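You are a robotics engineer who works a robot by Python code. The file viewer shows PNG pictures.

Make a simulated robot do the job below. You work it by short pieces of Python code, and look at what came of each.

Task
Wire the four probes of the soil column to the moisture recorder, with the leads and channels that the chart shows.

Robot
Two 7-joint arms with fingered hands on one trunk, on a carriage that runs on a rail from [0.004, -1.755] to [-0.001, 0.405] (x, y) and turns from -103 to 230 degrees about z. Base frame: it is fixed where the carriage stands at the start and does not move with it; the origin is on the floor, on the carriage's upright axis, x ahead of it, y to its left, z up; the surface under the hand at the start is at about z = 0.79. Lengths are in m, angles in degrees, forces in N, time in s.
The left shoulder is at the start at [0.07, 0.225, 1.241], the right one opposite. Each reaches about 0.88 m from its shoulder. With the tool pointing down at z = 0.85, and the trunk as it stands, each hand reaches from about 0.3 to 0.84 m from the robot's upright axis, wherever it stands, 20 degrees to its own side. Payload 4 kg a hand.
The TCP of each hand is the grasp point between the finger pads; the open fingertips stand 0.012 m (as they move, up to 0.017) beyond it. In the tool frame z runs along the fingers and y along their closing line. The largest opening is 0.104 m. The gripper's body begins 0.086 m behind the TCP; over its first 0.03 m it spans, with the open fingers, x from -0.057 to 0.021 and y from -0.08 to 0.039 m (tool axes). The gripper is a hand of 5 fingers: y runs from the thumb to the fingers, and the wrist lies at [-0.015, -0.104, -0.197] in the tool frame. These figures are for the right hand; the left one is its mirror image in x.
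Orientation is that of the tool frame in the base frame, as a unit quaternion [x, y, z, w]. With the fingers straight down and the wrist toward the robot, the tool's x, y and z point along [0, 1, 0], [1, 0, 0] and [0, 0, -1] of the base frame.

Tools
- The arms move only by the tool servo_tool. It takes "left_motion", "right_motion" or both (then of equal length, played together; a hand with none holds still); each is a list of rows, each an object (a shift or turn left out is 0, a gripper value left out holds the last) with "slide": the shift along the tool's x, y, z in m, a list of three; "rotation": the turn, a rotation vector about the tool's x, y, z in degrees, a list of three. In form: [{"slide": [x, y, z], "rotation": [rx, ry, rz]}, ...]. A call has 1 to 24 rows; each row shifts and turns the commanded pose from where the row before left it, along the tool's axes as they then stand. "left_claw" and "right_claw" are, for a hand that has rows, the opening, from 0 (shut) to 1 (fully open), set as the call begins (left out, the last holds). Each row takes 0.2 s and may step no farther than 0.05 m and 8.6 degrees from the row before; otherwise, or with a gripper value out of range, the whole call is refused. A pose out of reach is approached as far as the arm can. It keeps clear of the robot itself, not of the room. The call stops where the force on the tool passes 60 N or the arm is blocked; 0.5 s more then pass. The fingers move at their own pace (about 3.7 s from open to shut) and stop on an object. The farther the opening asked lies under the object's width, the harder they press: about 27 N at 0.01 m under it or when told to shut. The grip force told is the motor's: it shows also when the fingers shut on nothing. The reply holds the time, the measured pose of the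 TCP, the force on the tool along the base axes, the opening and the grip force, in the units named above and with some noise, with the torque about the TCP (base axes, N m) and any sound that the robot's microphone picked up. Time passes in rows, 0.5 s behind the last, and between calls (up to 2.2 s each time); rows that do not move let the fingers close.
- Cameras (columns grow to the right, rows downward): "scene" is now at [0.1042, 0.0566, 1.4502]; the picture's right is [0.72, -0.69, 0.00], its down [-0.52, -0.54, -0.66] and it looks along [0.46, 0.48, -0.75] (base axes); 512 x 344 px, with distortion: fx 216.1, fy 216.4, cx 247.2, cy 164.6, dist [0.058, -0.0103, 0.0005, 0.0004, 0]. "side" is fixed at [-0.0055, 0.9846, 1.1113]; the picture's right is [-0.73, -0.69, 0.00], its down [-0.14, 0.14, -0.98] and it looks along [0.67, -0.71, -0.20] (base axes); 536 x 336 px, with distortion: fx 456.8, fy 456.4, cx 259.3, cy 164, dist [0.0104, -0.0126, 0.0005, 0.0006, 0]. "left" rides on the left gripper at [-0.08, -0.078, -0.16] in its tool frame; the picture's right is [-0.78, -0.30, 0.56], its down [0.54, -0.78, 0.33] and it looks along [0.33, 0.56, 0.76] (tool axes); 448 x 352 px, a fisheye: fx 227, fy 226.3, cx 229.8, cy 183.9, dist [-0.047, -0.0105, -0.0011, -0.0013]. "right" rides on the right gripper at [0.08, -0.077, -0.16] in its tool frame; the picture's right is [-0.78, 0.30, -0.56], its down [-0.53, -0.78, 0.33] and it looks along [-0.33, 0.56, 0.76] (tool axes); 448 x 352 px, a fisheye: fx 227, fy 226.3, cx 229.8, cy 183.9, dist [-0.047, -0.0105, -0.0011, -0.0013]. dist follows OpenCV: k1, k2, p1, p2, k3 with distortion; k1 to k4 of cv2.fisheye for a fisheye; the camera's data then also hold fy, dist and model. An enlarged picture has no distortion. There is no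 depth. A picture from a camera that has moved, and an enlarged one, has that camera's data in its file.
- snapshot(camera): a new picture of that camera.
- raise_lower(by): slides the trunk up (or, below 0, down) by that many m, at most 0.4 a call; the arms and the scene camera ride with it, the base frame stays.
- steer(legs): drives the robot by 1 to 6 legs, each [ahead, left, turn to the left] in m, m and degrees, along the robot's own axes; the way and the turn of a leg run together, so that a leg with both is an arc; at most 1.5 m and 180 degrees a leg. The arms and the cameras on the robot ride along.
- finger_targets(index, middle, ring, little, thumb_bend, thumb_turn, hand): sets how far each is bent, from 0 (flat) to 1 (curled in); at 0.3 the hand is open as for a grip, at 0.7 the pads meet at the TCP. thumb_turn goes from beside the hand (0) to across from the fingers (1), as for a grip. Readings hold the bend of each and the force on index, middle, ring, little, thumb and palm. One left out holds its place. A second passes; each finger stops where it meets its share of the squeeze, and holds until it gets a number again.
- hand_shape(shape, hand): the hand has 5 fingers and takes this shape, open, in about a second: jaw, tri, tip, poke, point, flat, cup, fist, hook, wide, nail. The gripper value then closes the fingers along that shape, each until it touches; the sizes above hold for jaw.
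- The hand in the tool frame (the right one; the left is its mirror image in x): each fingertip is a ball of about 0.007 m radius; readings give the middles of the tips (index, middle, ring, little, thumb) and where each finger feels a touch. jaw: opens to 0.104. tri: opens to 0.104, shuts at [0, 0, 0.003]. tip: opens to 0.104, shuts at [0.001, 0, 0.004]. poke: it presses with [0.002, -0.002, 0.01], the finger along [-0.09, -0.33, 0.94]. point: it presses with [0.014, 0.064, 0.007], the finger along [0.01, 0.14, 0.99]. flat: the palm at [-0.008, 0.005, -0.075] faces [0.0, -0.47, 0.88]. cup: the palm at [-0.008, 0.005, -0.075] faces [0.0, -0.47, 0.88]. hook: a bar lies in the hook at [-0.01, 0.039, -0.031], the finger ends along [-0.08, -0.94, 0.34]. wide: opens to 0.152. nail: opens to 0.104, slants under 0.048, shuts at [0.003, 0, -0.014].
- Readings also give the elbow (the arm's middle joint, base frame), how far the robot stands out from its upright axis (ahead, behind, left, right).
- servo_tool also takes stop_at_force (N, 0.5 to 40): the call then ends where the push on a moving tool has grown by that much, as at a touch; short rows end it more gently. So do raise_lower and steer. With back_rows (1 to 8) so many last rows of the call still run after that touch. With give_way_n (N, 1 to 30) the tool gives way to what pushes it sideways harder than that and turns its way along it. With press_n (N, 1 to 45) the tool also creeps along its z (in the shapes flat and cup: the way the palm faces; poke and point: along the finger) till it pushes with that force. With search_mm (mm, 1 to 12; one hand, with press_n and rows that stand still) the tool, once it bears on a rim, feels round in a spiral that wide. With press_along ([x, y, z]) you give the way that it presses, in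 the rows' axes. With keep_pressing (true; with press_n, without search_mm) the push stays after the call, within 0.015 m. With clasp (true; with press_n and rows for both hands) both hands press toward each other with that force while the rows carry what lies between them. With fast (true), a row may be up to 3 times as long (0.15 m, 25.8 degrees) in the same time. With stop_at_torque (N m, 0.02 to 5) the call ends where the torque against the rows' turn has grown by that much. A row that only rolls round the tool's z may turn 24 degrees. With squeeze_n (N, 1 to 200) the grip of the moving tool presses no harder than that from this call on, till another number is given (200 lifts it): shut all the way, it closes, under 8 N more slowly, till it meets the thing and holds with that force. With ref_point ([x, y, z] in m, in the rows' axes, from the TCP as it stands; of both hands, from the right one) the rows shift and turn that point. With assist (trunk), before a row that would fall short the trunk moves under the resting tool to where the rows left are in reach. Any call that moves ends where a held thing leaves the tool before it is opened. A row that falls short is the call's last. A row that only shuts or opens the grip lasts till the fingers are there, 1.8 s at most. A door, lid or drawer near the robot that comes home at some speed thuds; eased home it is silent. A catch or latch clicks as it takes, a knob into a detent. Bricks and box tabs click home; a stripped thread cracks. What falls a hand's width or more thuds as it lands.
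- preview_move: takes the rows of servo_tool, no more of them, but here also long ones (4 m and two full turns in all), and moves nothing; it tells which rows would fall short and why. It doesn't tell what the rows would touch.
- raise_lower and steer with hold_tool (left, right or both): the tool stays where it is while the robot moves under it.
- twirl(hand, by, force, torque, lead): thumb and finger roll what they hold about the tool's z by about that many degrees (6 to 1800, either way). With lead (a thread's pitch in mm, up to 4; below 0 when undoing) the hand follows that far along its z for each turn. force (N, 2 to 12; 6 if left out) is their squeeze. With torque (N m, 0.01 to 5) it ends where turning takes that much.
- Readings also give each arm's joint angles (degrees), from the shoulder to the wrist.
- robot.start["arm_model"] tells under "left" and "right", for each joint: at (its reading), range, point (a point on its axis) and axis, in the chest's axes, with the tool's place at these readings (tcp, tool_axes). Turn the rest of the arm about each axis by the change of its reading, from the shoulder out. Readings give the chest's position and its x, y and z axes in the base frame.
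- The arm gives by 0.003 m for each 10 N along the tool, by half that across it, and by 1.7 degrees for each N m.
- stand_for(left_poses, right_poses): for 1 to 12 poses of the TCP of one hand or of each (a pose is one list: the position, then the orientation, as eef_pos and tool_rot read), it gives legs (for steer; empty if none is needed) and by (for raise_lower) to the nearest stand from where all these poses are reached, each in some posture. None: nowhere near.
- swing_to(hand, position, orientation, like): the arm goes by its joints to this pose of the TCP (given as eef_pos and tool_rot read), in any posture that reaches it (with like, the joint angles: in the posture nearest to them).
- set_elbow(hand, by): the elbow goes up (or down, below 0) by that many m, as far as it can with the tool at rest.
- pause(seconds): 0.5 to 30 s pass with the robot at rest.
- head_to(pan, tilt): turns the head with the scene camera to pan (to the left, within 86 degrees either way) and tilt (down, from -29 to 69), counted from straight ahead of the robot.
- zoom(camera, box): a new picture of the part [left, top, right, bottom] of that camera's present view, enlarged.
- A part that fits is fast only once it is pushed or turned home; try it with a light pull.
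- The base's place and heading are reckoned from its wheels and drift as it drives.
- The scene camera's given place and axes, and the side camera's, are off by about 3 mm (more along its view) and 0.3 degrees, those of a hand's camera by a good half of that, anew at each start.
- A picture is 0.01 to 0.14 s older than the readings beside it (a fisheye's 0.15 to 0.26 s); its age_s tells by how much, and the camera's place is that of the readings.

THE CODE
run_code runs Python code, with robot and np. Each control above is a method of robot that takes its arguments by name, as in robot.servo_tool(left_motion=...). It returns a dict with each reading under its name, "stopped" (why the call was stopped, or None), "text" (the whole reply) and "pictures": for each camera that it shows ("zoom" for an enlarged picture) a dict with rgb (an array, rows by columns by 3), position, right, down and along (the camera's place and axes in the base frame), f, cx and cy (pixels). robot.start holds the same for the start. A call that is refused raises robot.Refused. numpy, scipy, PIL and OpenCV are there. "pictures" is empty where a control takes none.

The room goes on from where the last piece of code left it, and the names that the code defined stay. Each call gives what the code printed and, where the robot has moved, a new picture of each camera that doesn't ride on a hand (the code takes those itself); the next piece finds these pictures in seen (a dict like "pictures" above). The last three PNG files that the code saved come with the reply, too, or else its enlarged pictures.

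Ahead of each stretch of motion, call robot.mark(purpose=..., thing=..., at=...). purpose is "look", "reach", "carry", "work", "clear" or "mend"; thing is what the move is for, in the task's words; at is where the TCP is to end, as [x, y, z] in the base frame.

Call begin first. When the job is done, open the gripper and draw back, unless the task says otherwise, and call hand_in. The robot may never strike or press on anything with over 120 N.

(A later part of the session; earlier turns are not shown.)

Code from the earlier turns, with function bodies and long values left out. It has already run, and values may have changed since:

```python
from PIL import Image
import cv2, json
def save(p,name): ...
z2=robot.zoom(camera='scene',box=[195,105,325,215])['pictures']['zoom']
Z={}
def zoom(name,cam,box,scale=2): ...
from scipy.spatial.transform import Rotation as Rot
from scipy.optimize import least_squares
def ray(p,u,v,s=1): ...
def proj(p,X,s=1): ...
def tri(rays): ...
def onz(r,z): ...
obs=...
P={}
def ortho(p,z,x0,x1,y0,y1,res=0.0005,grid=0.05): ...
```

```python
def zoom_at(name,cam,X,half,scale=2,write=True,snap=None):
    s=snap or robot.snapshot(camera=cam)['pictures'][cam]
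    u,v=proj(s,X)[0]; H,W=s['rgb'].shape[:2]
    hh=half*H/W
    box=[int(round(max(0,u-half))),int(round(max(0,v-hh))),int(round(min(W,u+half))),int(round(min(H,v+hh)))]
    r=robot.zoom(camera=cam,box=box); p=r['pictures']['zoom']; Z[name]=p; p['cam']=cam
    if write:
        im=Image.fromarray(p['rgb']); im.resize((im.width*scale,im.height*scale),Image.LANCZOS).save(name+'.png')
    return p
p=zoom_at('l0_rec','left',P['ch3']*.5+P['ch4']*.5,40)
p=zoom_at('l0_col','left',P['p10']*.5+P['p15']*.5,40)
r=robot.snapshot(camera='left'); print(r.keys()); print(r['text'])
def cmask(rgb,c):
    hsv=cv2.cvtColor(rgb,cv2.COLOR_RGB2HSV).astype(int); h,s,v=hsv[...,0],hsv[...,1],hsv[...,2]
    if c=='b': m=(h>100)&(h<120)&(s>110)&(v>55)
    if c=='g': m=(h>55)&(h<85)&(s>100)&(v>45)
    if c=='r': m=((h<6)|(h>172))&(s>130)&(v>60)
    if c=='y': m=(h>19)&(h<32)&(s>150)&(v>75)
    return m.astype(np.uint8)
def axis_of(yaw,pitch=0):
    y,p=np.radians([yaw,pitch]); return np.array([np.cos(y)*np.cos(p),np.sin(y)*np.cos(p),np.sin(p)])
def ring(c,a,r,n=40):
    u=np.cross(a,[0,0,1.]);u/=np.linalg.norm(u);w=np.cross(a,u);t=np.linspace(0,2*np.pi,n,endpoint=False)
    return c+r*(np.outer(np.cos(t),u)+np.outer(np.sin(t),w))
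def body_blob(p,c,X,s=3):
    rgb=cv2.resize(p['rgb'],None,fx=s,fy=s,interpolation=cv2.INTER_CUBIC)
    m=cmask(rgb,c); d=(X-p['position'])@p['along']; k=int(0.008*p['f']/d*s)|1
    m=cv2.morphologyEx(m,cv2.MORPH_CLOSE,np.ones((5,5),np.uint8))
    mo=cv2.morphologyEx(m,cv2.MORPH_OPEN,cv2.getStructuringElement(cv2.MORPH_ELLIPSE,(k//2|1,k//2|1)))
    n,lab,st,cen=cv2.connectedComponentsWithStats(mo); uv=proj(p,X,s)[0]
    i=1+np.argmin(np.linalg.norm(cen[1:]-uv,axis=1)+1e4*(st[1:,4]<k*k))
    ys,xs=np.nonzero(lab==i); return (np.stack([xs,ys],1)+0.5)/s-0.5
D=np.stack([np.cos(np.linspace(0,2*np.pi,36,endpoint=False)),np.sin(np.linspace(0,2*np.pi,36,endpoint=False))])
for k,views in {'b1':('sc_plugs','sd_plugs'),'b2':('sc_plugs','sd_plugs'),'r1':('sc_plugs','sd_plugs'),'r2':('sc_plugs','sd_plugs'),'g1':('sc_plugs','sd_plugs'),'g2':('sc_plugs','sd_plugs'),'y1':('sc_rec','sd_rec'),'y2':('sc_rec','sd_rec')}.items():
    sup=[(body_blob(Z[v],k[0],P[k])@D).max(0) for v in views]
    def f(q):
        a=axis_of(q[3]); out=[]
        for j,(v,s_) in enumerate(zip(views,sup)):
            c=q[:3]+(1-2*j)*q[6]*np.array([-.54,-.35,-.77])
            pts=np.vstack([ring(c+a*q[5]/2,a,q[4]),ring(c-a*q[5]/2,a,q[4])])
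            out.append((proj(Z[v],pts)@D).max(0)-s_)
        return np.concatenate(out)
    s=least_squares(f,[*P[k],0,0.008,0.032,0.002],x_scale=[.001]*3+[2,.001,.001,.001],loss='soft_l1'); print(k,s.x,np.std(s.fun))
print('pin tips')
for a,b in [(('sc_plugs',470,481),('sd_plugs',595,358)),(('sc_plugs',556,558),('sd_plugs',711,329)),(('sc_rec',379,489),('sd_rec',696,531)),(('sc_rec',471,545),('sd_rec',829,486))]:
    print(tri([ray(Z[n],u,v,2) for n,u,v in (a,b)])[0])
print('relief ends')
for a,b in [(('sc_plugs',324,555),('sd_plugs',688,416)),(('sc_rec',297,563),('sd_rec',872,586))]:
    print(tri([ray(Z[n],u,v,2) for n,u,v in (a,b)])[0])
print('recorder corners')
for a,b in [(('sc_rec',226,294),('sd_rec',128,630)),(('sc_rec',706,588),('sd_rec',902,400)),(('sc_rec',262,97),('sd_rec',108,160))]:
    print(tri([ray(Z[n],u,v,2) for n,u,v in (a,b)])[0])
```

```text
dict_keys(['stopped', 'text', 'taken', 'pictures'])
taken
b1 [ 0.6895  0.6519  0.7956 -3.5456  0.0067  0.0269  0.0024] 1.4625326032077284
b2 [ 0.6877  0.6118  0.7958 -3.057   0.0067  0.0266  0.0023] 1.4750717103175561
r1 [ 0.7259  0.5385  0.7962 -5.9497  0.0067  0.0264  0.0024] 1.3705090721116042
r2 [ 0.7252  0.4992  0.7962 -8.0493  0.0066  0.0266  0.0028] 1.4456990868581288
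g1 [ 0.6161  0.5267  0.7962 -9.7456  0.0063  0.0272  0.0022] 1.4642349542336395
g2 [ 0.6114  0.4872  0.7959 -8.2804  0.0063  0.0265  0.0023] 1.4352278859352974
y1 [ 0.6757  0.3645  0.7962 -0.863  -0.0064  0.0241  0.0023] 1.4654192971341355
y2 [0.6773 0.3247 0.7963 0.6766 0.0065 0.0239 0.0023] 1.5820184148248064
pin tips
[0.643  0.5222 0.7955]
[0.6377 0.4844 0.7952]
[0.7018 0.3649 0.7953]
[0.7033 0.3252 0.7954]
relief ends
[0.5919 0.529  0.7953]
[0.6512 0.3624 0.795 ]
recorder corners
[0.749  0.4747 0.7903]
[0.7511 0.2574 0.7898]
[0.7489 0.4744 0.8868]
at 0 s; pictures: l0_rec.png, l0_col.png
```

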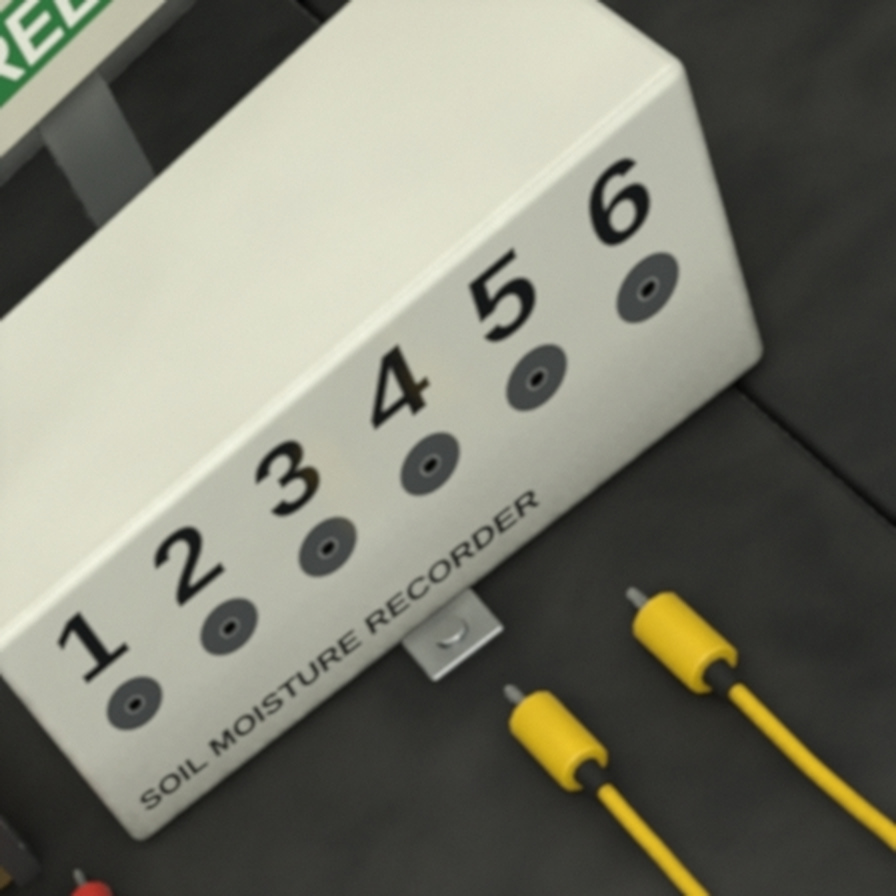

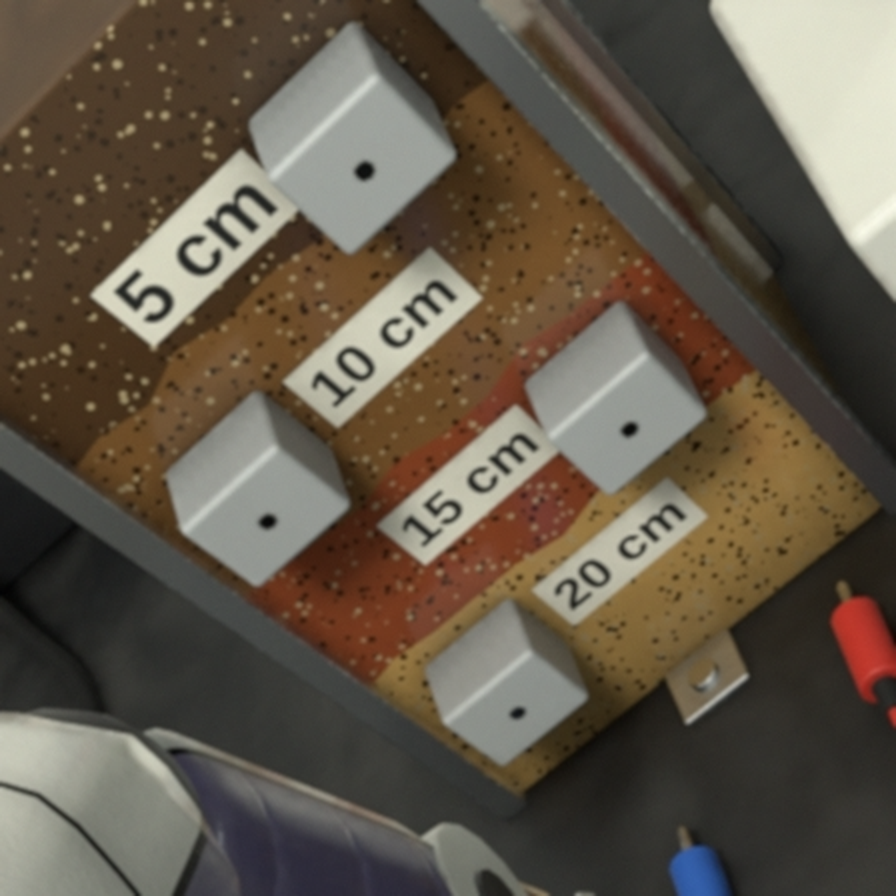

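```python
AM=robot.start['arm_model']['left']
def fk(q,m=AM):
    T=np.eye(4); pts=[]
    for i in range(7):
        p=np.array(m['point'][i]); a=np.array(m['axis'][i]); a=a/np.linalg.norm(a)
        pts.append(T[:3,:3]@p+T[:3,3])
        R=Rot.from_rotvec(a*np.radians(q[i]-m['at'][i])).as_matrix(); Ti=np.eye(4);Ti[:3,:3]=R;Ti[:3,3]=p-R@p
        T=T@Ti
    return T[:3,:3]@np.array(m['tcp'])+T[:3,3], T[:3,:3]@np.array(m['tool_axes']).T, np.array(pts)
R0=np.array([[-1,0,0],[0,1,0],[0,0,-1.]])
def Rtool(tilt=30,yaw=0,roll=0,pitch=0):
    # tilt: fingers lean forward about the closing line; roll: about the plug's axis (+ lowers the wrist side); pitch: plug nose up
    return (Rot.from_euler('z',yaw,degrees=True)*Rot.from_euler('y',-pitch,degrees=True)*Rot.from_euler('x',roll,degrees=True)*Rot.from_euler('y',-tilt,degrees=True)).as_matrix()@R0
print(Rtool(30,0,35)@np.array([0.015,-0.104,-0.197]))
lo,hi=np.array(AM['range']).T
def ik(p,R,by,h,cz,q0):
    C=Rot.from_euler('z',h,degrees=True).as_matrix(); c=np.array([0,by,cz])
    pc=C.T@(p-c); Rc=C.T@R
    def f(q):
        a,b,_=fk(q); return np.concatenate([(a-pc)*1000,np.degrees(Rot.from_matrix(Rc.T@b).as_rotvec())*3,(q-q0)*0.01,((q-(lo+hi)/2)/((hi-lo)/2))**3*0.5])
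    s=least_squares(f,np.clip(q0,lo+1,hi-1),bounds=(lo,hi)); pts=fk(s.x)[2]
    return s.x,np.linalg.norm(s.fun[:6]),C@pts[3]+c,C@pts[5]+c
for by,h,cz in [(0.2,-35,1.24),(0.3,-25,1.24),(0.3,-35,1.24)]:
    print(by,h,cz); q=np.array(AM['at'])
    for k,ro in [('b2',0),('ch1',0),('b1',0),('p10',0),('g1',8),('p20',35),('r1',0),('p5',0),('y2',0),('ch6',0),('y1',0),('p15',35),('g2',0),('ch3',0),('r2',0),('ch4',25)]:
        X=P[k]-(0 if k[0] in 'bgry' else np.array([0.02,0,0]))
        q,e,el,wr=ik(X,Rtool(30,0,ro),by,h,cz,q); print(k,np.round(q),round(e,1),np.round(el,2),np.round(wr,2))
print(onz(ray(Z['sc_hand'],930,410,2),0.80),onz(ray(Z['sc_hand'],335,665,2),0.80))
```

```text
[-0.1115 -0.1787  0.074 ]
0.2 -35 1.24
b2 [ -3.  21.  45.  87. -18. -68.  96.] 0.0 [0.26 0.45 0.93] [0.58 0.51 0.96]
ch1 [ 12.  12.  31.  91. -35. -82. 100.] 0.0 [0.31 0.36 0.92] [0.62 0.35 1.  ]
b1 [ -2.  22.  50.  82. -16. -64.  90.] 0.0 [0.27 0.46 0.93] [0.58 0.55 0.96]
p10 [  8.  30.  48.  93. -16. -85.  82.] 0.0 [0.34 0.46 0.96] [0.62 0.52 1.1 ]
g1 [ -8.   6.  37. 104. -37. -74. 102.] 0.0 [0.19 0.4  0.9 ] [0.5  0.4  0.94]
p20 [  2.  24.  30.  74. -57. -68. 110.] 0.0 [0.3  0.45 0.93] [0.62 0.45 0.91]
r1 [  7.  17.  39.  83. -28. -71.  99.] 0.0 [0.3  0.4  0.92] [0.61 0.43 0.96]
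p5 [ 19.  24.  42. 101. -27. -95.  78.] 0.0 [0.36 0.4  0.96] [0.62 0.44 1.15]
y2 [ 11.   0.  20.  92. -47. -86. 112.] 0.0 [0.26 0.3  0.91] [0.56 0.22 0.96]
ch6 [ 23.   1.  18.  83. -50. -89. 111.] 0.0 [0.32 0.27 0.93] [0.62 0.18 1.  ]
y1 [  8.   2.  23.  94. -44. -84. 109.] 0.0 [0.25 0.32 0.91] [0.56 0.26 0.96]
p15 [  6.  20.  25.  85. -59. -78. 102.] 0.0 [0.3  0.42 0.93] [0.62 0.37 0.96]
g2 [ -8.   4.  36. 108. -31. -78. 101.] 0.0 [0.18 0.39 0.9 ] [0.5  0.38 0.96]
ch3 [ 17.   7.  26.  90. -42. -85. 103.] 0.0 [0.31 0.32 0.92] [0.62 0.28 1.  ]
r2 [  9.  13.  37.  85. -33. -73. 100.] 0.0 [0.3  0.38 0.92] [0.61 0.39 0.96]
ch4 [ 20.   5.  14.  76. -68. -87. 112.] 0.0 [0.32 0.3  0.93] [0.62 0.19 0.94]
0.3 -25 1.24
b2 [  8.  16.  19.  88. -28. -78. 107.] 0.0 [0.26 0.54 0.92] [0.58 0.51 0.96]
ch1 [ 24.   5.   7.  80. -42. -88. 112.] 0.0 [0.31 0.44 0.94] [0.62 0.35 1.  ]
b1 [  8.  16.  25.  86. -27. -74. 102.] 0.0 [0.26 0.54 0.92] [0.58 0.55 0.96]
p10 [ 22.  18.  24.  94. -29. -91.  89.] 0.0 [0.33 0.52 0.95] [0.62 0.52 1.1 ]
g1 [  2.   4.  10.  98. -48. -85. 111.] 0.0 [0.2  0.48 0.9 ] [0.5  0.4  0.94]
p20 [ 17.  17.   6.  70. -63. -80. 113.] 0.0 [0.3  0.52 0.93] [0.62 0.45 0.91]
r1 [ 19.   9.  17.  79. -39. -78. 108.] 0.0 [0.3  0.47 0.93] [0.61 0.43 0.96]
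p5 [ 31.   9.  20.  97. -42. -98.  85.] 0.0 [0.36 0.45 0.96] [0.62 0.44 1.15]
y2 [ 24.  -8.   1.  73. -53. -90. 124.] 0.0 [0.28 0.37 0.94] [0.56 0.22 0.96]
ch6 [ 38.  -8.  -1.  58. -52. -92. 127.] 0.0 [0.34 0.34 0.99] [0.62 0.18 1.  ]
y1 [ 21.  -3.   0.  78. -49. -90. 122.] 0.0 [0.28 0.4  0.93] [0.56 0.26 0.96]
p15 [ 22.  13.   0.  76. -65. -89. 107.] 0.0 [0.32 0.48 0.94] [0.62 0.37 0.96]
g2 [  3.   1.  10. 101. -43. -87. 111.] 0.0 [0.19 0.47 0.9 ] [0.5  0.38 0.96]
ch3 [ 29.  -1.   5.  74. -48. -90. 116.] 0.0 [0.32 0.39 0.95] [0.62 0.28 1.  ]
r2 [ 20.   7.  12.  77. -41. -80. 112.] 0.0 [0.3  0.46 0.93] [0.61 0.39 0.96]
ch4 [ 37.  -4.  -7.  49. -67. -95. 125.] 0.0 [0.35 0.36 0.98] [0.62 0.19 0.94]
0.3 -35 1.24
b2 [ -1.  17.  32.  93. -25. -78. 106.] 0.0 [0.26 0.53 0.92] [0.58 0.51 0.96]
ch1 [ 17.   9.  19.  88. -41. -89. 108.] 0.0 [0.31 0.42 0.92] [0.62 0.35 1.  ]
b1 [ -0.  17.  39.  91. -24. -73.  99.] 0.0 [0.26 0.53 0.92] [0.58 0.55 0.96]
p10 [ 13.  22.  38.  99. -26. -92.  87.] 0.0 [0.34 0.51 0.94] [0.62 0.52 1.1 ]
g1 [ -5.   3.  23. 104. -46. -84. 109.] 0.0 [0.19 0.47 0.9 ] [0.5  0.4  0.94]
p20 [  7.  19.  21.  77. -62. -78. 111.] 0.0 [0.3  0.51 0.93] [0.62 0.45 0.91]
r1 [ 12.  11.  30.  86. -37. -77. 105.] 0.0 [0.3  0.46 0.92] [0.61 0.43 0.96]
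p5 [ 25.  14.  33. 104. -40. -98.  80.] 0.0 [0.37 0.43 0.95] [0.62 0.44 1.15]
y2 [ 19.  -6.  13.  83. -55. -89. 120.] 0.0 [0.27 0.35 0.92] [0.56 0.22 0.96]
ch6 [ 31.  -4.  11.  71. -55. -92. 120.] 0.0 [0.33 0.32 0.96] [0.62 0.18 1.  ]
y1 [ 15.  -3.  14.  87. -51. -89. 117.] 0.0 [0.27 0.37 0.92] [0.56 0.26 0.96]
p15 [ 13.  14.  16.  84. -67. -86. 103.] 0.0 [0.31 0.46 0.92] [0.62 0.37 0.96]
g2 [ -3.  -1.  24. 107. -42. -85. 108.] 0.0 [0.19 0.44 0.9 ] [0.5  0.38 0.96]
ch3 [ 23.   1.  18.  84. -50. -89. 111.] 0.0 [0.32 0.37 0.93] [0.62 0.28 1.  ]
r2 [ 14.   7.  27.  85. -41. -79. 107.] 0.0 [0.3  0.43 0.92] [0.61 0.39 0.96]
ch4 [ 29.   0.   7.  63. -71. -94. 119.] 0.0 [0.34 0.34 0.95] [0.62 0.19 0.94]
[0.8816 0.8864 0.8   ] [0.3695 0.9254 0.8   ]
at 0 s; pictures: none, as the robot has not moved
```

```python
zoom('sc_bk','scene',[285,160,365,250])
zoom('sd_bk','side',[270,150,410,235])
zoom('sc_arm','scene',[0,0,250,200])
```

```text
at 0 s; pictures: sc_bk.png, sd_bk.png, sc_arm.png
```

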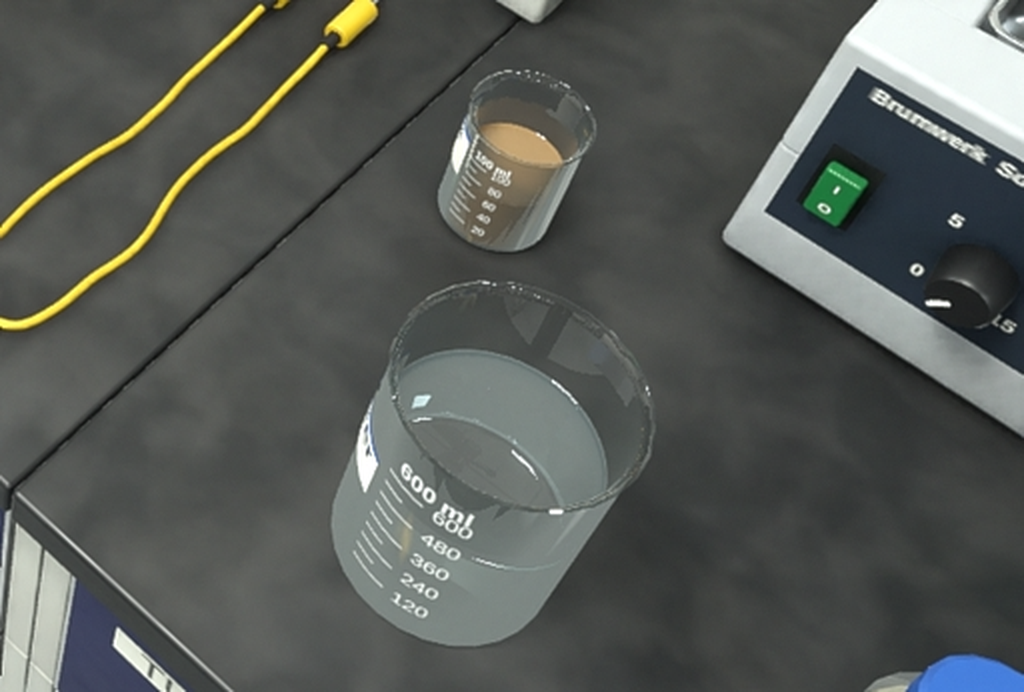

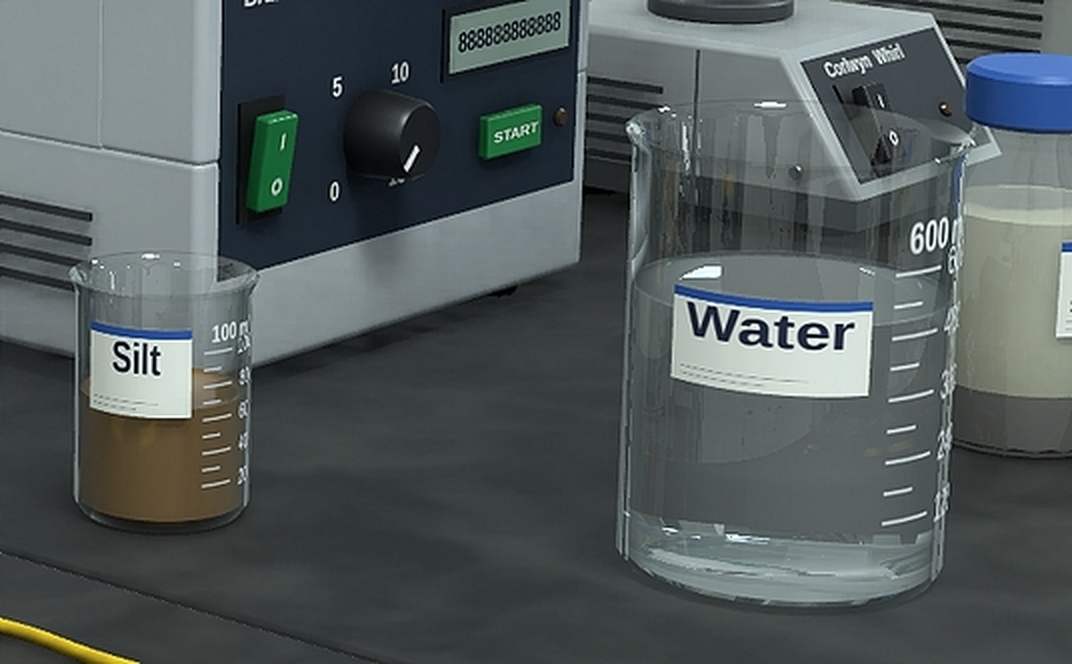

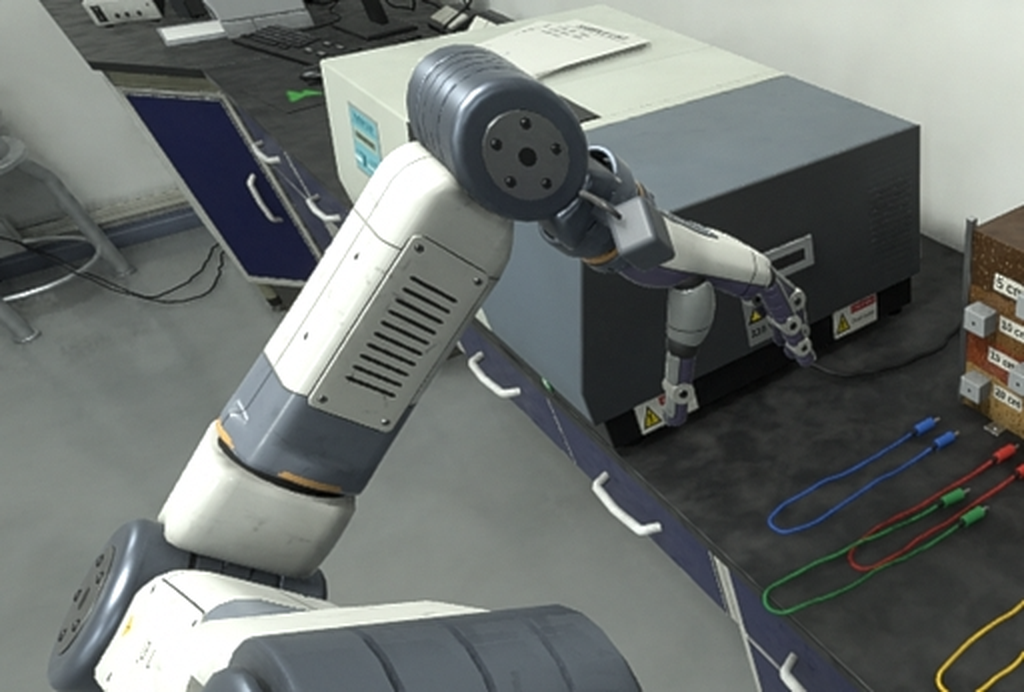

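```python
BK={'silt':tri([ray(Z['sc_bk'],532,118,2),ray(Z['sd_bk'],165,272,2)])[0],'water':tri([ray(Z['sc_bk'],522,396,2),ray(Z['sd_bk'],800,135,2)])[0]}; print(BK)
robot.mark(purpose='reach',thing='blue lead plug',at=[0.688,0.612,0.797])
r=robot.steer(legs=[[-0.069,0.242,-32]]); print(r['text']); S=r
```

```text
{'silt': array([0.6302, 0.2061, 0.8615]), 'water': array([0.4706, 0.1245, 0.9134])}
clock: 2.1
left_eef_pos: [0.5714, 0.4984, 1.1019]
left_tool_rot: [0.876, 0.483, -0.001, -0.001]
left_ft_force: [-0.8, -0.4, -0.5]
left_wrist_torque: [0.03, -0.02, -0.02]
left_gripper_width: 0.1039
left_finger_force: 0.1
left_shape: jaw
left_bend: [0.3, 0.3, 0.3, 0.3, 0.3, 0.97]
left_finger forces: [0.0, 0.0, 0.0, 0.0, 0.0, 0.0]
left_fingertips: [[-0.0056, 0.0587, 0.0027], [0.0113, 0.0585, 0.0038], [0.0279, 0.0596, -0.0004], [0.0428, 0.0571, -0.0187], [0.0, -0.0584, 0.0013]]
left_joint angles: [-33.5, 59.6, 67.5, 121.6, 78.9, -90.5, 3.1]
left_elbow: [0.2711, 0.701, 1.1067]
right_eef_pos: [0.5081, 0.0239, 1.1606]
right_tool_rot: [0.875, 0.484, 0.0, -0.001]
right_ft_force: [-0.1, -0.6, 0.7]
right_wrist_torque: [-0.02, 0.04, 0.0]
right_gripper_width: 0.1036
right_finger_force: 0.1
right_shape: jaw
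right_bend: [0.3, 0.3, 0.3, 0.3, 0.3, 0.97]
right_finger forces: [0.0, 0.0, 0.1, 0.0, 0.0, 0.0]
right_fingertips: [[0.0057, 0.0585, 0.0035], [-0.011, 0.059, 0.0037], [-0.0284, 0.0592, 0.0002], [-0.0432, 0.058, -0.0182], [0.0007, -0.0587, 0.0026]]
right_joint angles: [108.2, 7.7, -91.0, 91.7, -108.7, 87.1, -95.4]
right_elbow: [0.1986, -0.17, 1.3468]
trunk travel left (down, up): [-0.736, 0.204]
robot x, y, heading: [0.0002, 0.2502, -32.0]
stands out: [1.294, 0.307, 0.594, 1.948]
chest position: [0.0006, 0.2486, 1.2404]
chest axes: [[0.8468, -0.5318, -0.0011], [0.5318, 0.8468, 0.0009], [0.0004, -0.0013, 1.0]]
head pan, tilt: [46.2, 48.6]
at 2 s; pictures: scene, side
```

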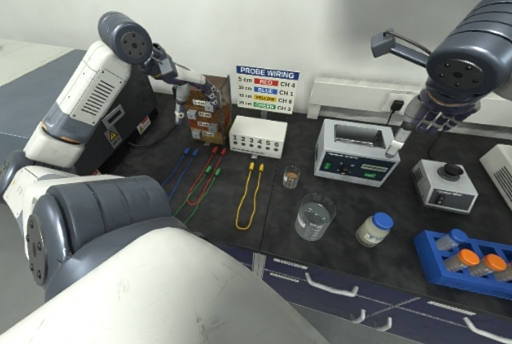

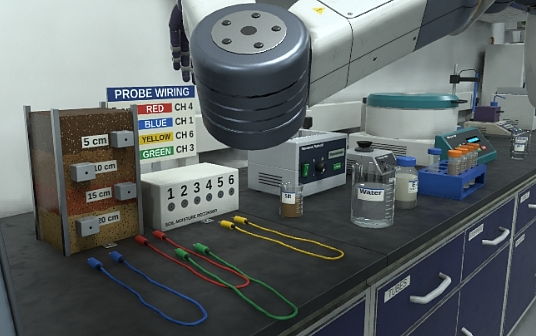

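```python
SOCK=['ch1','ch2','ch3','ch4','ch5','ch6','p5','p10','p15','p20']
def find_hole(p,X,tol=0.008):
    uv=proj(p,X)[0]; d=(X-p['position'])@p['along']; k=p['f']/d
    H,W=p['rgb'].shape[:2]
    if not(8<uv[0]<W-8 and 8<uv[1]<H-8): return None
    g=p['rgb'].astype(np.float32).mean(2); sg=max(0.8,0.0012*k)
    L=np.log(g+8)
    dog=cv2.GaussianBlur(L,(0,0),sg)-cv2.GaussianBlur(L,(0,0),sg*1.6)
    yy,xx=np.mgrid[:H,:W]; m=(xx-uv[0])**2+(yy-uv[1])**2<(tol*k)**2
    i=np.argmin(np.where(m,dog,9)); y,x=divmod(i,W)
    w=np.clip(dog[y,x]*0.4-dog,0,None)*((xx-x)**2+(yy-y)**2<(0.003*k)**2)
    return np.array([(w*xx).sum()/w.sum(),(w*yy).sum()/w.sum()]),dog[y,x]
r=robot.hand_shape(shape='tip',hand='left'); S=r
def show(r,h='left'):
    print('t',r['clock'],'stopped',r['stopped'],'pos',r[h+'_eef_pos'],'F',r[h+'_ft_force'],'T',r[h+'_wrist_torque'],'w',r[h+'_gripper_width'],'gf',r[h+'_finger_force'],'ff',r[h+'_finger forces'])
    print(' bend',r[h+'_bend'],'tips',r[h+'_fingertips']); print(' q',r[h+'_joint angles'],'elbow',r[h+'_elbow'],'chest',r['chest position'])
    for k in r:
        if k not in robot.start and k!='pictures': print(' ',k,r[k])
show(r)
p=zoom_at('l1_rec','left',P['ch3']*.5+P['ch4']*.5,65)
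p=zoom_at('l1_col','left',P['p10']*.5+P['p15']*.5,65)
p=zoom_at('s1_all','scene',np.array([0.73,0.46,0.85]),55,write=False)
p=zoom_at('s1_hand','scene',np.array(S['left_eef_pos'])+[0,0,0.04],45)
```

```text
t 3.0 stopped None pos [0.571, 0.4996, 1.1026] F [0.0, 0.0, 1.2] T [0.01, 0.01, -0.03] w 0.1029 gf 0.1 ff [0.0, 0.1, 0.0, 0.0, 0.0, 0.0]
 bend [0.31, 0.92, 0.93, 0.93, 0.3, 0.97] tips [[-0.0011, 0.0579, 0.0028], [0.0091, -0.0029, -0.0451], [0.0261, -0.0078, -0.052], [0.0373, -0.0088, -0.0563], [0.0, -0.0584, 0.0013]]
 q [-33.5, 59.6, 67.6, 121.7, 78.9, -90.5, 3.1] elbow [0.2711, 0.701, 1.1067] chest [-0.0009, 0.2505, 1.2404]
at 3 s; pictures: scene, side, l1_rec.png, l1_col.png, s1_hand.png
```

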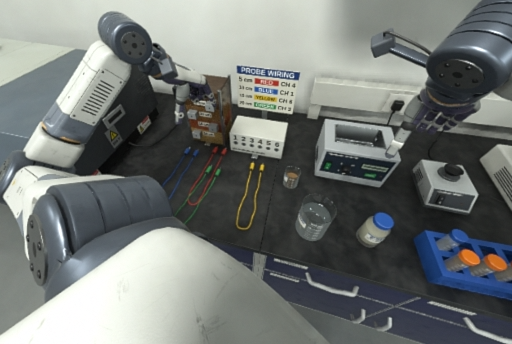

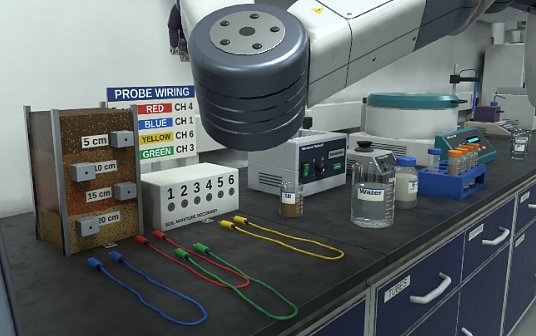

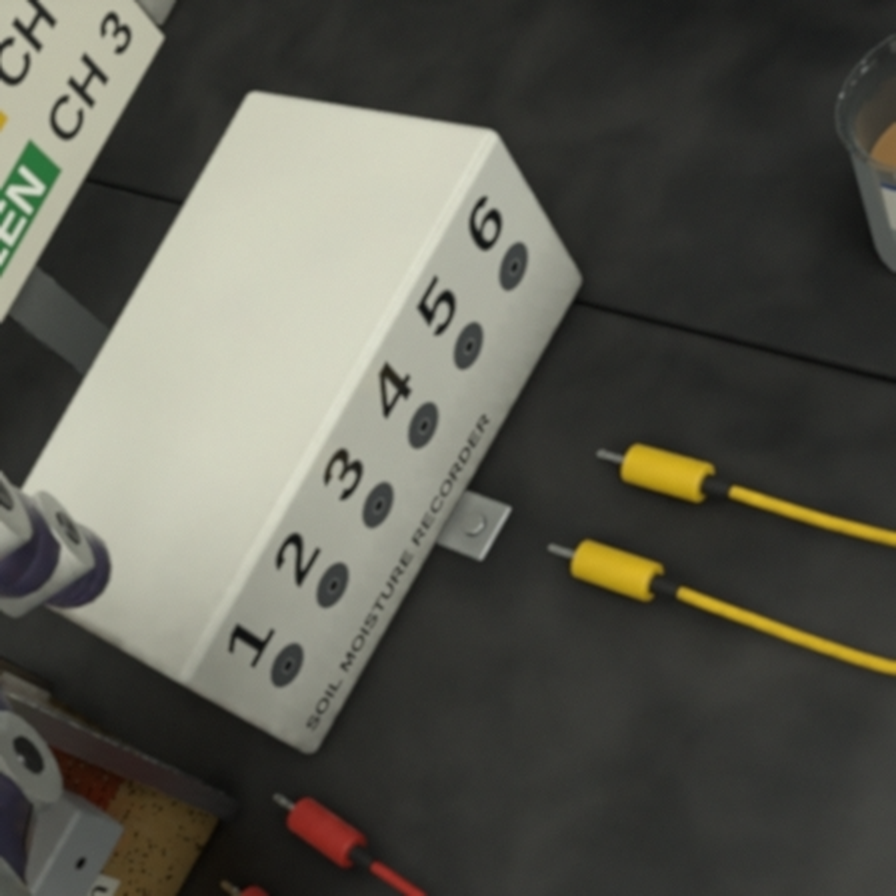

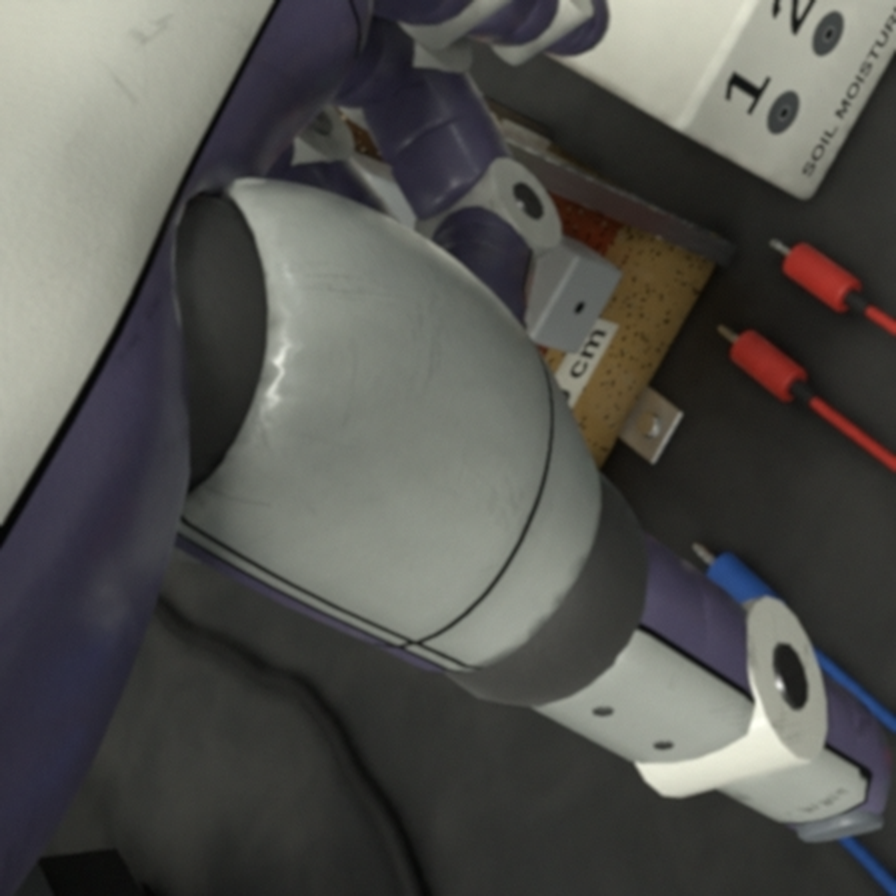

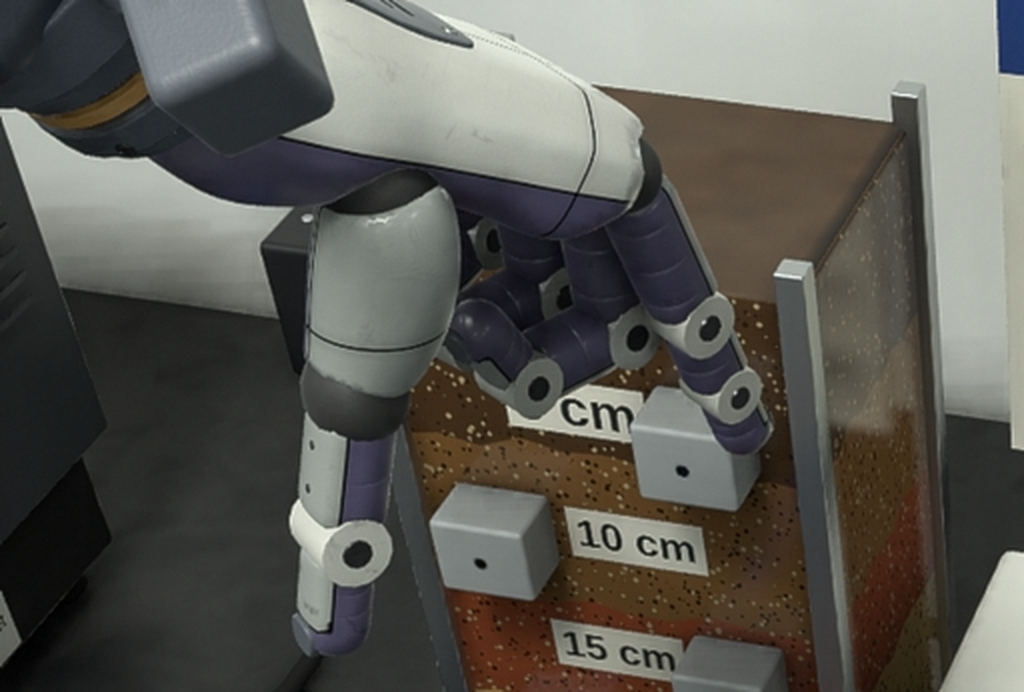

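```python
OBS=[]
def add_obs(name,cam,stand,keys,tol=0.007,verbose=True):
    p=Z[name]; p['cam']=cam; p['stand']=stand
    for k in keys:
        h=find_hole(cor(p) if 'CAL' in globals() else p,P[k],tol)
        if h is None: continue
        OBS.append((name,k,h[0]))
        if verbose: print(name,k,np.round(h[0]*2+.5,1),round(float(h[1]),2))
add_obs('sc_rec','scene',0,SOCK[:6],verbose=False);add_obs('sc_col','scene',0,SOCK[6:],verbose=False)
add_obs('sd_rec','side',0,SOCK[:6],verbose=False);add_obs('sd_col','side',0,SOCK[6:],verbose=False)
add_obs('l0_rec','left',0,SOCK[:6]);add_obs('l0_col','left',0,SOCK[6:])
add_obs('l1_rec','left',1,SOCK[:6]+['p15']);add_obs('s1_all','scene',1,SOCK)
for n in ('sc_plugs',): Z[n]['cam']='scene';Z[n]['stand']=0
Z['sd_plugs']['cam']='side';Z['sd_plugs']['stand']=0
def cor(p,cal=None,extra=None):
    cal=CAL if cal is None else cal
    i={'side':0,'scene':6,'left':12}[p['cam']]; d=cal[i:i+6]
    if extra is not None: d=d+extra
    M=np.array([p['right'],p['down'],p['along']]).T; o=np.array(p['position'])+M@d[:3]*1e-3
    M=M@Rot.from_rotvec(np.radians(d[3:])).as_matrix()
    if p.get('stand',1)==0 or p['cam']=='side':
        C=Rot.from_euler('z',cal[20],degrees=True).as_matrix(); o=C@o+np.array([cal[18],cal[19],0])*1e-3; M=C@M
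    q=dict(p); q.update(position=o,right=M[:,0],down=M[:,1],along=M[:,2]); return q
def rig(cal):
    x,y,z,yaw,dy=cal[21:26]; C=Rot.from_euler('z',yaw,degrees=True).as_matrix(); o=np.array([748+x,366.5+y,838.3+z])*1e-3
    L={'ch%d'%(i+1):[0,0.085-0.034*i,0] for i in range(6)}; c=0.22+dy*1e-3
    L.update(p5=[0,c-.04,.15],p10=[0,c+.04,.10],p15=[0,c-.04,.05],p20=[0,c+.04,0])
    return {k:o+C@np.array(v) for k,v in L.items()}
EXTRA=[]
def ba():
    global CAL
    names=sorted({n for n,_,_ in OBS}); mov=[n for n in names if Z[n]['cam']!='side']
    sig=np.array([3,3,5,.3,.3,.3]*2+[1.7,1.7,2.5,.17,.17,.17]+[2,3,.4]+[20,20,20,2,1]+[.4,.4,.4,.05,.05,.05]*len(mov))
    def f(c):
        G=rig(c); C={n:cor(Z[n],c,c[26+6*mov.index(n):32+6*mov.index(n)] if n in mov else None) for n in names}; out=[c/sig]
        for n,k,uv in OBS: out.append((proj(C[n],G[k])[0]-uv)/0.4)
        for e in EXTRA: out.append(e(c,G))
        return np.concatenate(out)
    s=least_squares(f,np.zeros(len(sig)),x_scale=sig); CAL=s.x[:26]
    sd=np.sqrt(np.diag(np.linalg.inv(s.jac.T@s.jac)))
    for nm,a,b in [('side',0,6),('scene',6,12),('left',12,18),('odo',18,21),('rig',21,26)]: print(nm,np.round(CAL[a:b],2),np.round(sd[a:b],2))
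    e=s.fun[len(sig):]; print('res',e.std(),abs(e).max()); P.update(rig(CAL))
ba()
print({k:P[k] for k in SOCK})
for k in ['b1','b2','r1','r2','g1','g2','y1','y2']:
    X,res=tri([ray(cor(Z[n]),u,v,2) for n,u,v in obs[k]]); P[k]=X; print(k,X,res[0]*1000)
def pose(r=None):
    r=r or S; return np.array(r['left_eef_pos']),Rot.from_quat(r['left_tool_rot']).as_matrix()
def rows_from(poses,start):
    p,R=start; rows=[]
    for p2,R2 in poses:
        rows.append({'slide':(R.T@(p2-p)).tolist(),'rotation':np.degrees(Rot.from_matrix(R.T@R2).as_rotvec()).tolist()}); p,R=p2,R2
    return rows
def path(way,start,v=0.025,w=7.0,blend=0.03,vend=None):
    # polyline through way with rounded corners, eased at both ends
    W=[start]+list(way); Ps=[];Rs=[]
    for (a,Ra),(b,Rb) in zip(W[:-1],W[1:]):
        rv=Rot.from_matrix(Ra.T@Rb).as_rotvec(); L=max(np.linalg.norm(b-a),np.degrees(np.linalg.norm(rv))/w*v); n=max(2,int(L/0.0005))
        t=np.arange(n)/n; Ps.append(a+np.outer(t,b-a)); Rs.append((Rot.from_matrix(start[1].T@Ra)*Rot.from_rotvec(np.outer(t,rv))).as_rotvec())
    Q=np.hstack([np.vstack(Ps),np.vstack(Rs)]); Q=np.vstack([Q,np.r_[W[-1][0],Rot.from_matrix(start[1].T@W[-1][1]).as_rotvec()]])
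    k=max(1,int(blend/0.0005)); Qp=np.vstack([np.repeat(Q[:1],k,0),Q,np.repeat(Q[-1:],k,0)])
    Q=np.stack([np.convolve(Qp[:,j],np.ones(k)/k,'valid') for j in range(6)],1)
    n=int(np.ceil(len(Q)*0.0005/v)); idx=np.round(np.linspace(0,len(Q)-1,n+1)[1:]).astype(int)
    return [(Q[i,:3],start[1]@Rot.from_rotvec(Q[i,3:]).as_matrix()) for i in idx]
Rg=Rtool(30,-3); GP=np.array([-0.001,0,0.004])
pre=P['b2']-Rg@GP+np.array([-0.012,0,0.035])
pp=path([(pre,Rg)],pose(),v=0.03)
print(len(pp)); print(robot.preview_move(left_motion=rows_from(pp,pose())))
```

```text
l0_rec ch1 [134.7 704. ] -0.29
l0_rec ch2 [229.4 627.4] -0.28
l0_rec ch3 [327.7 547.8] -0.29
l0_rec ch4 [430. 465.] -0.32
l0_rec ch5 [536.6 378.7] -0.34
l0_rec ch6 [647.7 288.7] -0.33
l0_col p5 [364.3 170.6] -0.56
l0_col p10 [267.4 521.3] -0.53
l0_col p15 [629.2 429.2] -0.51
l0_col p20 [517.5 712.7] -0.37
l1_rec ch1 [278.9 679.6] -0.15
l1_rec ch2 [324.8 600.6] -0.16
l1_rec ch3 [370.9 520.6] -0.15
l1_rec ch4 [416.6 441.2] -0.16
l1_rec ch5 [462.3 362. ] -0.16
l1_rec ch6 [507.5 282.9] -0.16
l1_rec p15 [ 80.2 862.8] -0.27
s1_all ch1 [544.4 342.5] -0.3
s1_all ch2 [618.5 355.2] -0.32
s1_all ch3 [693.7 368.3] -0.31
s1_all ch4 [769.3 381.1] -0.3
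s1_all ch5 [846.3 394.6] -0.29
s1_all ch6 [924.1 408.1] -0.35
s1_all p5 [299.3  22.8] -0.54
s1_all p10 [135.4  98. ] -0.49
s1_all p15 [329.1 220.8] -0.51
s1_all p20 [176.8 279.2] -0.4
side [ 0.3   2.68  2.85  0.06 -0.04  0.23] [2.22 2.21 1.8  0.11 0.14 0.12]
scene [-1.92 -2.99  3.38  0.09  0.08  0.08] [2.06 2.04 2.04 0.11 0.12 0.11]
left [ 0.66 -0.86 -1.8  -0.21  0.05  0.06] [1.44 1.45 1.93 0.12 0.1  0.11]
odo [ 0.8   1.3  -0.07] [1.15 1.67 0.1 ]
rig [ 1.35  2.39  1.11  0.01 -1.68] [1.75 1.68 1.86 0.15 0.21]
res 1.2811323818474407 6.606416722604678
{'ch1': array([0.7493, 0.4539, 0.8394]), 'ch2': array([0.7493, 0.4199, 0.8394]), 'ch3': array([0.7493, 0.3859, 0.8394]), 'ch4': array([0.7494, 0.3519, 0.8394]), 'ch5': array([0.7494, 0.3179, 0.8394]), 'ch6': array([0.7494, 0.2839, 0.8394]), 'p5': array([0.7493, 0.5472, 0.9894]), 'p10': array([0.7493, 0.6272, 0.9394]), 'p15': array([0.7493, 0.5472, 0.8894]), 'p20': array([0.7493, 0.6272, 0.8394])}
b1 [0.6911 0.6531 0.7971] [-0.1193 -0.0809 -0.18  ]
b2 [0.6893 0.6133 0.7971] [0.0269 0.0176 0.0389]
r1 [0.727  0.5404 0.7975] [-0.0412 -0.0266 -0.0587]
r2 [0.7259 0.5005 0.797 ] [0.0789 0.0493 0.108 ]
g1 [0.6174 0.5287 0.7974] [0.1979 0.1097 0.2336]
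g2 [0.6121 0.4891 0.797 ] [0.223  0.1189 0.2506]
y1 [0.6761 0.3666 0.7967] [0.1617 0.0861 0.1812]
y2 [0.6775 0.3269 0.7967] [0.035  0.0182 0.0379]
19
{'stopped': None, 'text': 'every row is in reach\nleft fingertips at the last pose, as now bent (base frame): [[0.68, 0.67, 0.832], [0.643, 0.611, 0.869], [0.626, 0.607, 0.866], [0.613, 0.606, 0.865], [0.672, 0.553, 0.832]]', 'every row is in reach': '', 'left fingertips at the last pose, as now bent (base frame)': [[0.68, 0.67, 0.832], [0.643, 0.611, 0.869], [0.626, 0.607, 0.866], [0.613, 0.606, 0.865], [0.672, 0.553, 0.832]], 'pictures': {}}
at 3 s; pictures: scene, side
```

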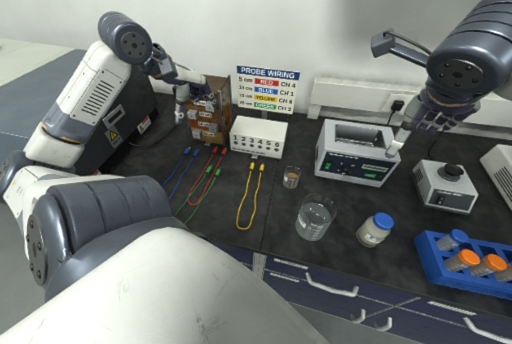

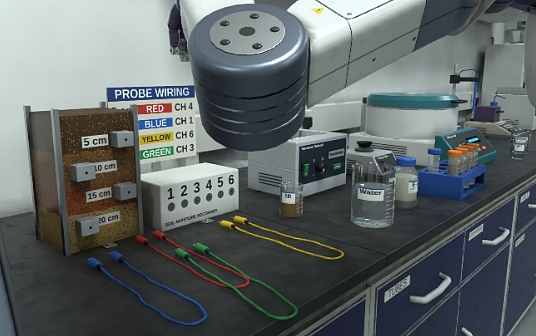

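```python
def find_disc(p,X):
    uv=proj(p,X)[0]; d=(X-p['position'])@p['along']; k=p['f']/d; H,W=p['rgb'].shape[:2]
    rg=proj(p,ring(X,np.array([1.,0,0]),0.0093)); 
    if rg[:,0].min()<2 or rg[:,1].min()<2 or rg[:,0].max()>W-3 or rg[:,1].max()>H-3: return None
    mo=cv2.moments(rg.astype(np.float32)); A=mo['m00']; c0=np.array([mo['m10'],mo['m01']])/A
    g=cv2.GaussianBlur(p['rgb'].astype(np.float32).mean(2),(0,0),0.6); yy,xx=np.mgrid[:H,:W]
    loc=g[(xx-uv[0])**2+(yy-uv[1])**2<(0.011*k)**2]; th=(np.percentile(loc,5)+np.percentile(loc,85))/2
    from scipy.ndimage import binary_fill_holes
    m=binary_fill_holes((g<th)&((xx-uv[0])**2+(yy-uv[1])**2<(0.02*k)**2)).astype(np.uint8)
    n,lab,st,cen=cv2.connectedComponentsWithStats(m)
    if n<2: return None
    i=1+np.argmin(np.linalg.norm(cen[1:]-uv,axis=1)); ratio=st[i,4]/A
    if not 0.8<ratio<1.2: return None
    return cen[i]+(uv-c0),ratio
def add_obs(name,cam,stand,keys,tol=0.005,verbose=True):
    p=Z[name]; p['cam']=cam; p['stand']=stand
    for k in keys:
        h=find_disc(cor(p),P[k]) if k[0]=='c' else find_hole(cor(p),P[k],tol)
        if h is None: continue
        OBS.append((name,k,h[0]))
        if verbose: print(name,k,np.round(h[0]*2+.5,1),round(float(h[1]),2),'pred',np.round(proj(cor(p),P[k],2)[0],1))
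OBS=[o for o in OBS if o[0]!='l1_rec']; add_obs('l1_rec','left',1,SOCK[:6]+['p15']); ba()
for k in ['b1','b2','r1','r2','g1','g2','y1','y2']:
    P[k]=tri([ray(cor(Z[n]),u,v,2) for n,u,v in obs[k]])[0]
print(P['b2'])
CMD=pose()
def go(poses,claw=None,verbose=True,**kw):
    global S,CMD
    for i in range(0,len(poses),24):
        part=poses[i:i+24]; a=dict(left_motion=rows_from(part,CMD),**kw)
        if claw is not None: a['left_claw']=claw
        S=robot.servo_tool(**a)
        CMD=part[-1] if not S['stopped'] and 'press_n' not in kw else pose()
        if S['stopped']: break
    if verbose:
        show(S); p,R=pose(); print(' err mm',np.round((p-poses[-1][0])*1000,1),'deg',np.round(np.degrees(Rot.from_matrix(R@poses[-1][1].T).as_rotvec()),2))
    return S
pre=P['b2']-Rg@GP+np.array([-0.010,0,0.028])
robot.mark(purpose='reach',thing='blue lead plug',at=(P['b2']-Rg@GP).tolist())
go(path([(pre,Rg)],CMD,v=0.028,blend=0.06),claw=0.26)
print(S['pictures'].keys())
zoom_at('l2','left',P['b2']+[0,0,0.015],50)
zoom_at('sd2','side',P['b2']+[0,0,0.025],55)
```

```text
l1_rec ch1 [286.8 665.2] 0.87 pred [279.7 672.3]
l1_rec ch2 [332.1 585.3] 0.9 pred [325.2 593.1]
l1_rec ch3 [377.7 505.1] 0.92 pred [370.6 514. ]
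l1_rec ch4 [423.  425.1] 0.92 pred [415.9 435. ]
l1_rec ch5 [468.2 345.7] 0.91 pred [461.2 356.1]
l1_rec ch6 [513.4 266.1] 0.91 pred [506.5 277.4]
l1_rec p15 [ 80.2 862.8] -0.27 pred [ 74.9 863.7]
side [-0.2   0.17  0.04  0.02  0.05  0.04] [2.22 2.21 1.8  0.11 0.14 0.12]
scene [-0.19  0.02 -2.15  0.2  -0.   -0.14] [2.07 2.04 2.04 0.11 0.12 0.11]
left [ 0.23  0.16 -0.11 -0.15  0.1   0.1 ] [1.44 1.44 1.93 0.12 0.1  0.11]
odo [ 0.12 -2.11  0.05] [1.15 1.67 0.1 ]
rig [-0.57 -0.41  2.25  0.25 -0.03] [1.75 1.67 1.86 0.15 0.21]
res 0.18349265044345317 0.6567045433118146
[0.6867 0.611  0.7978]
t 7.4 stopped None pos [0.6743, 0.6124, 0.8274] F [-0.6, 0.4, 0.1] T [-0.01, -0.01, -0.02] w 0.0232 gf 0.1 ff [0.1, 0.0, 0.0, 0.1, 0.1, 0.0]
 bend [0.59, 0.93, 0.95, 0.96, 0.61, 1.0] tips [[-0.0002, 0.0198, 0.0049], [0.009, -0.0043, -0.0468], [0.0247, -0.007, -0.0564], [0.0358, -0.008, -0.0624], [0.0001, -0.0206, 0.0023]]
 q [-2.0, 18.2, 37.2, 97.0, -19.3, -76.2, 95.0] elbow [0.2446, 0.5013, 0.9224] chest [-0.0008, 0.2502, 1.2406]
  left joints allow a turn about the tool's z of [360.0, -190.0]
 err mm [ 0.4  1.2 -1.3] deg [-0.25 -0.01 -0.03]
dict_keys([])
at 7 s; pictures: scene, side, l2.png, sd2.png
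```

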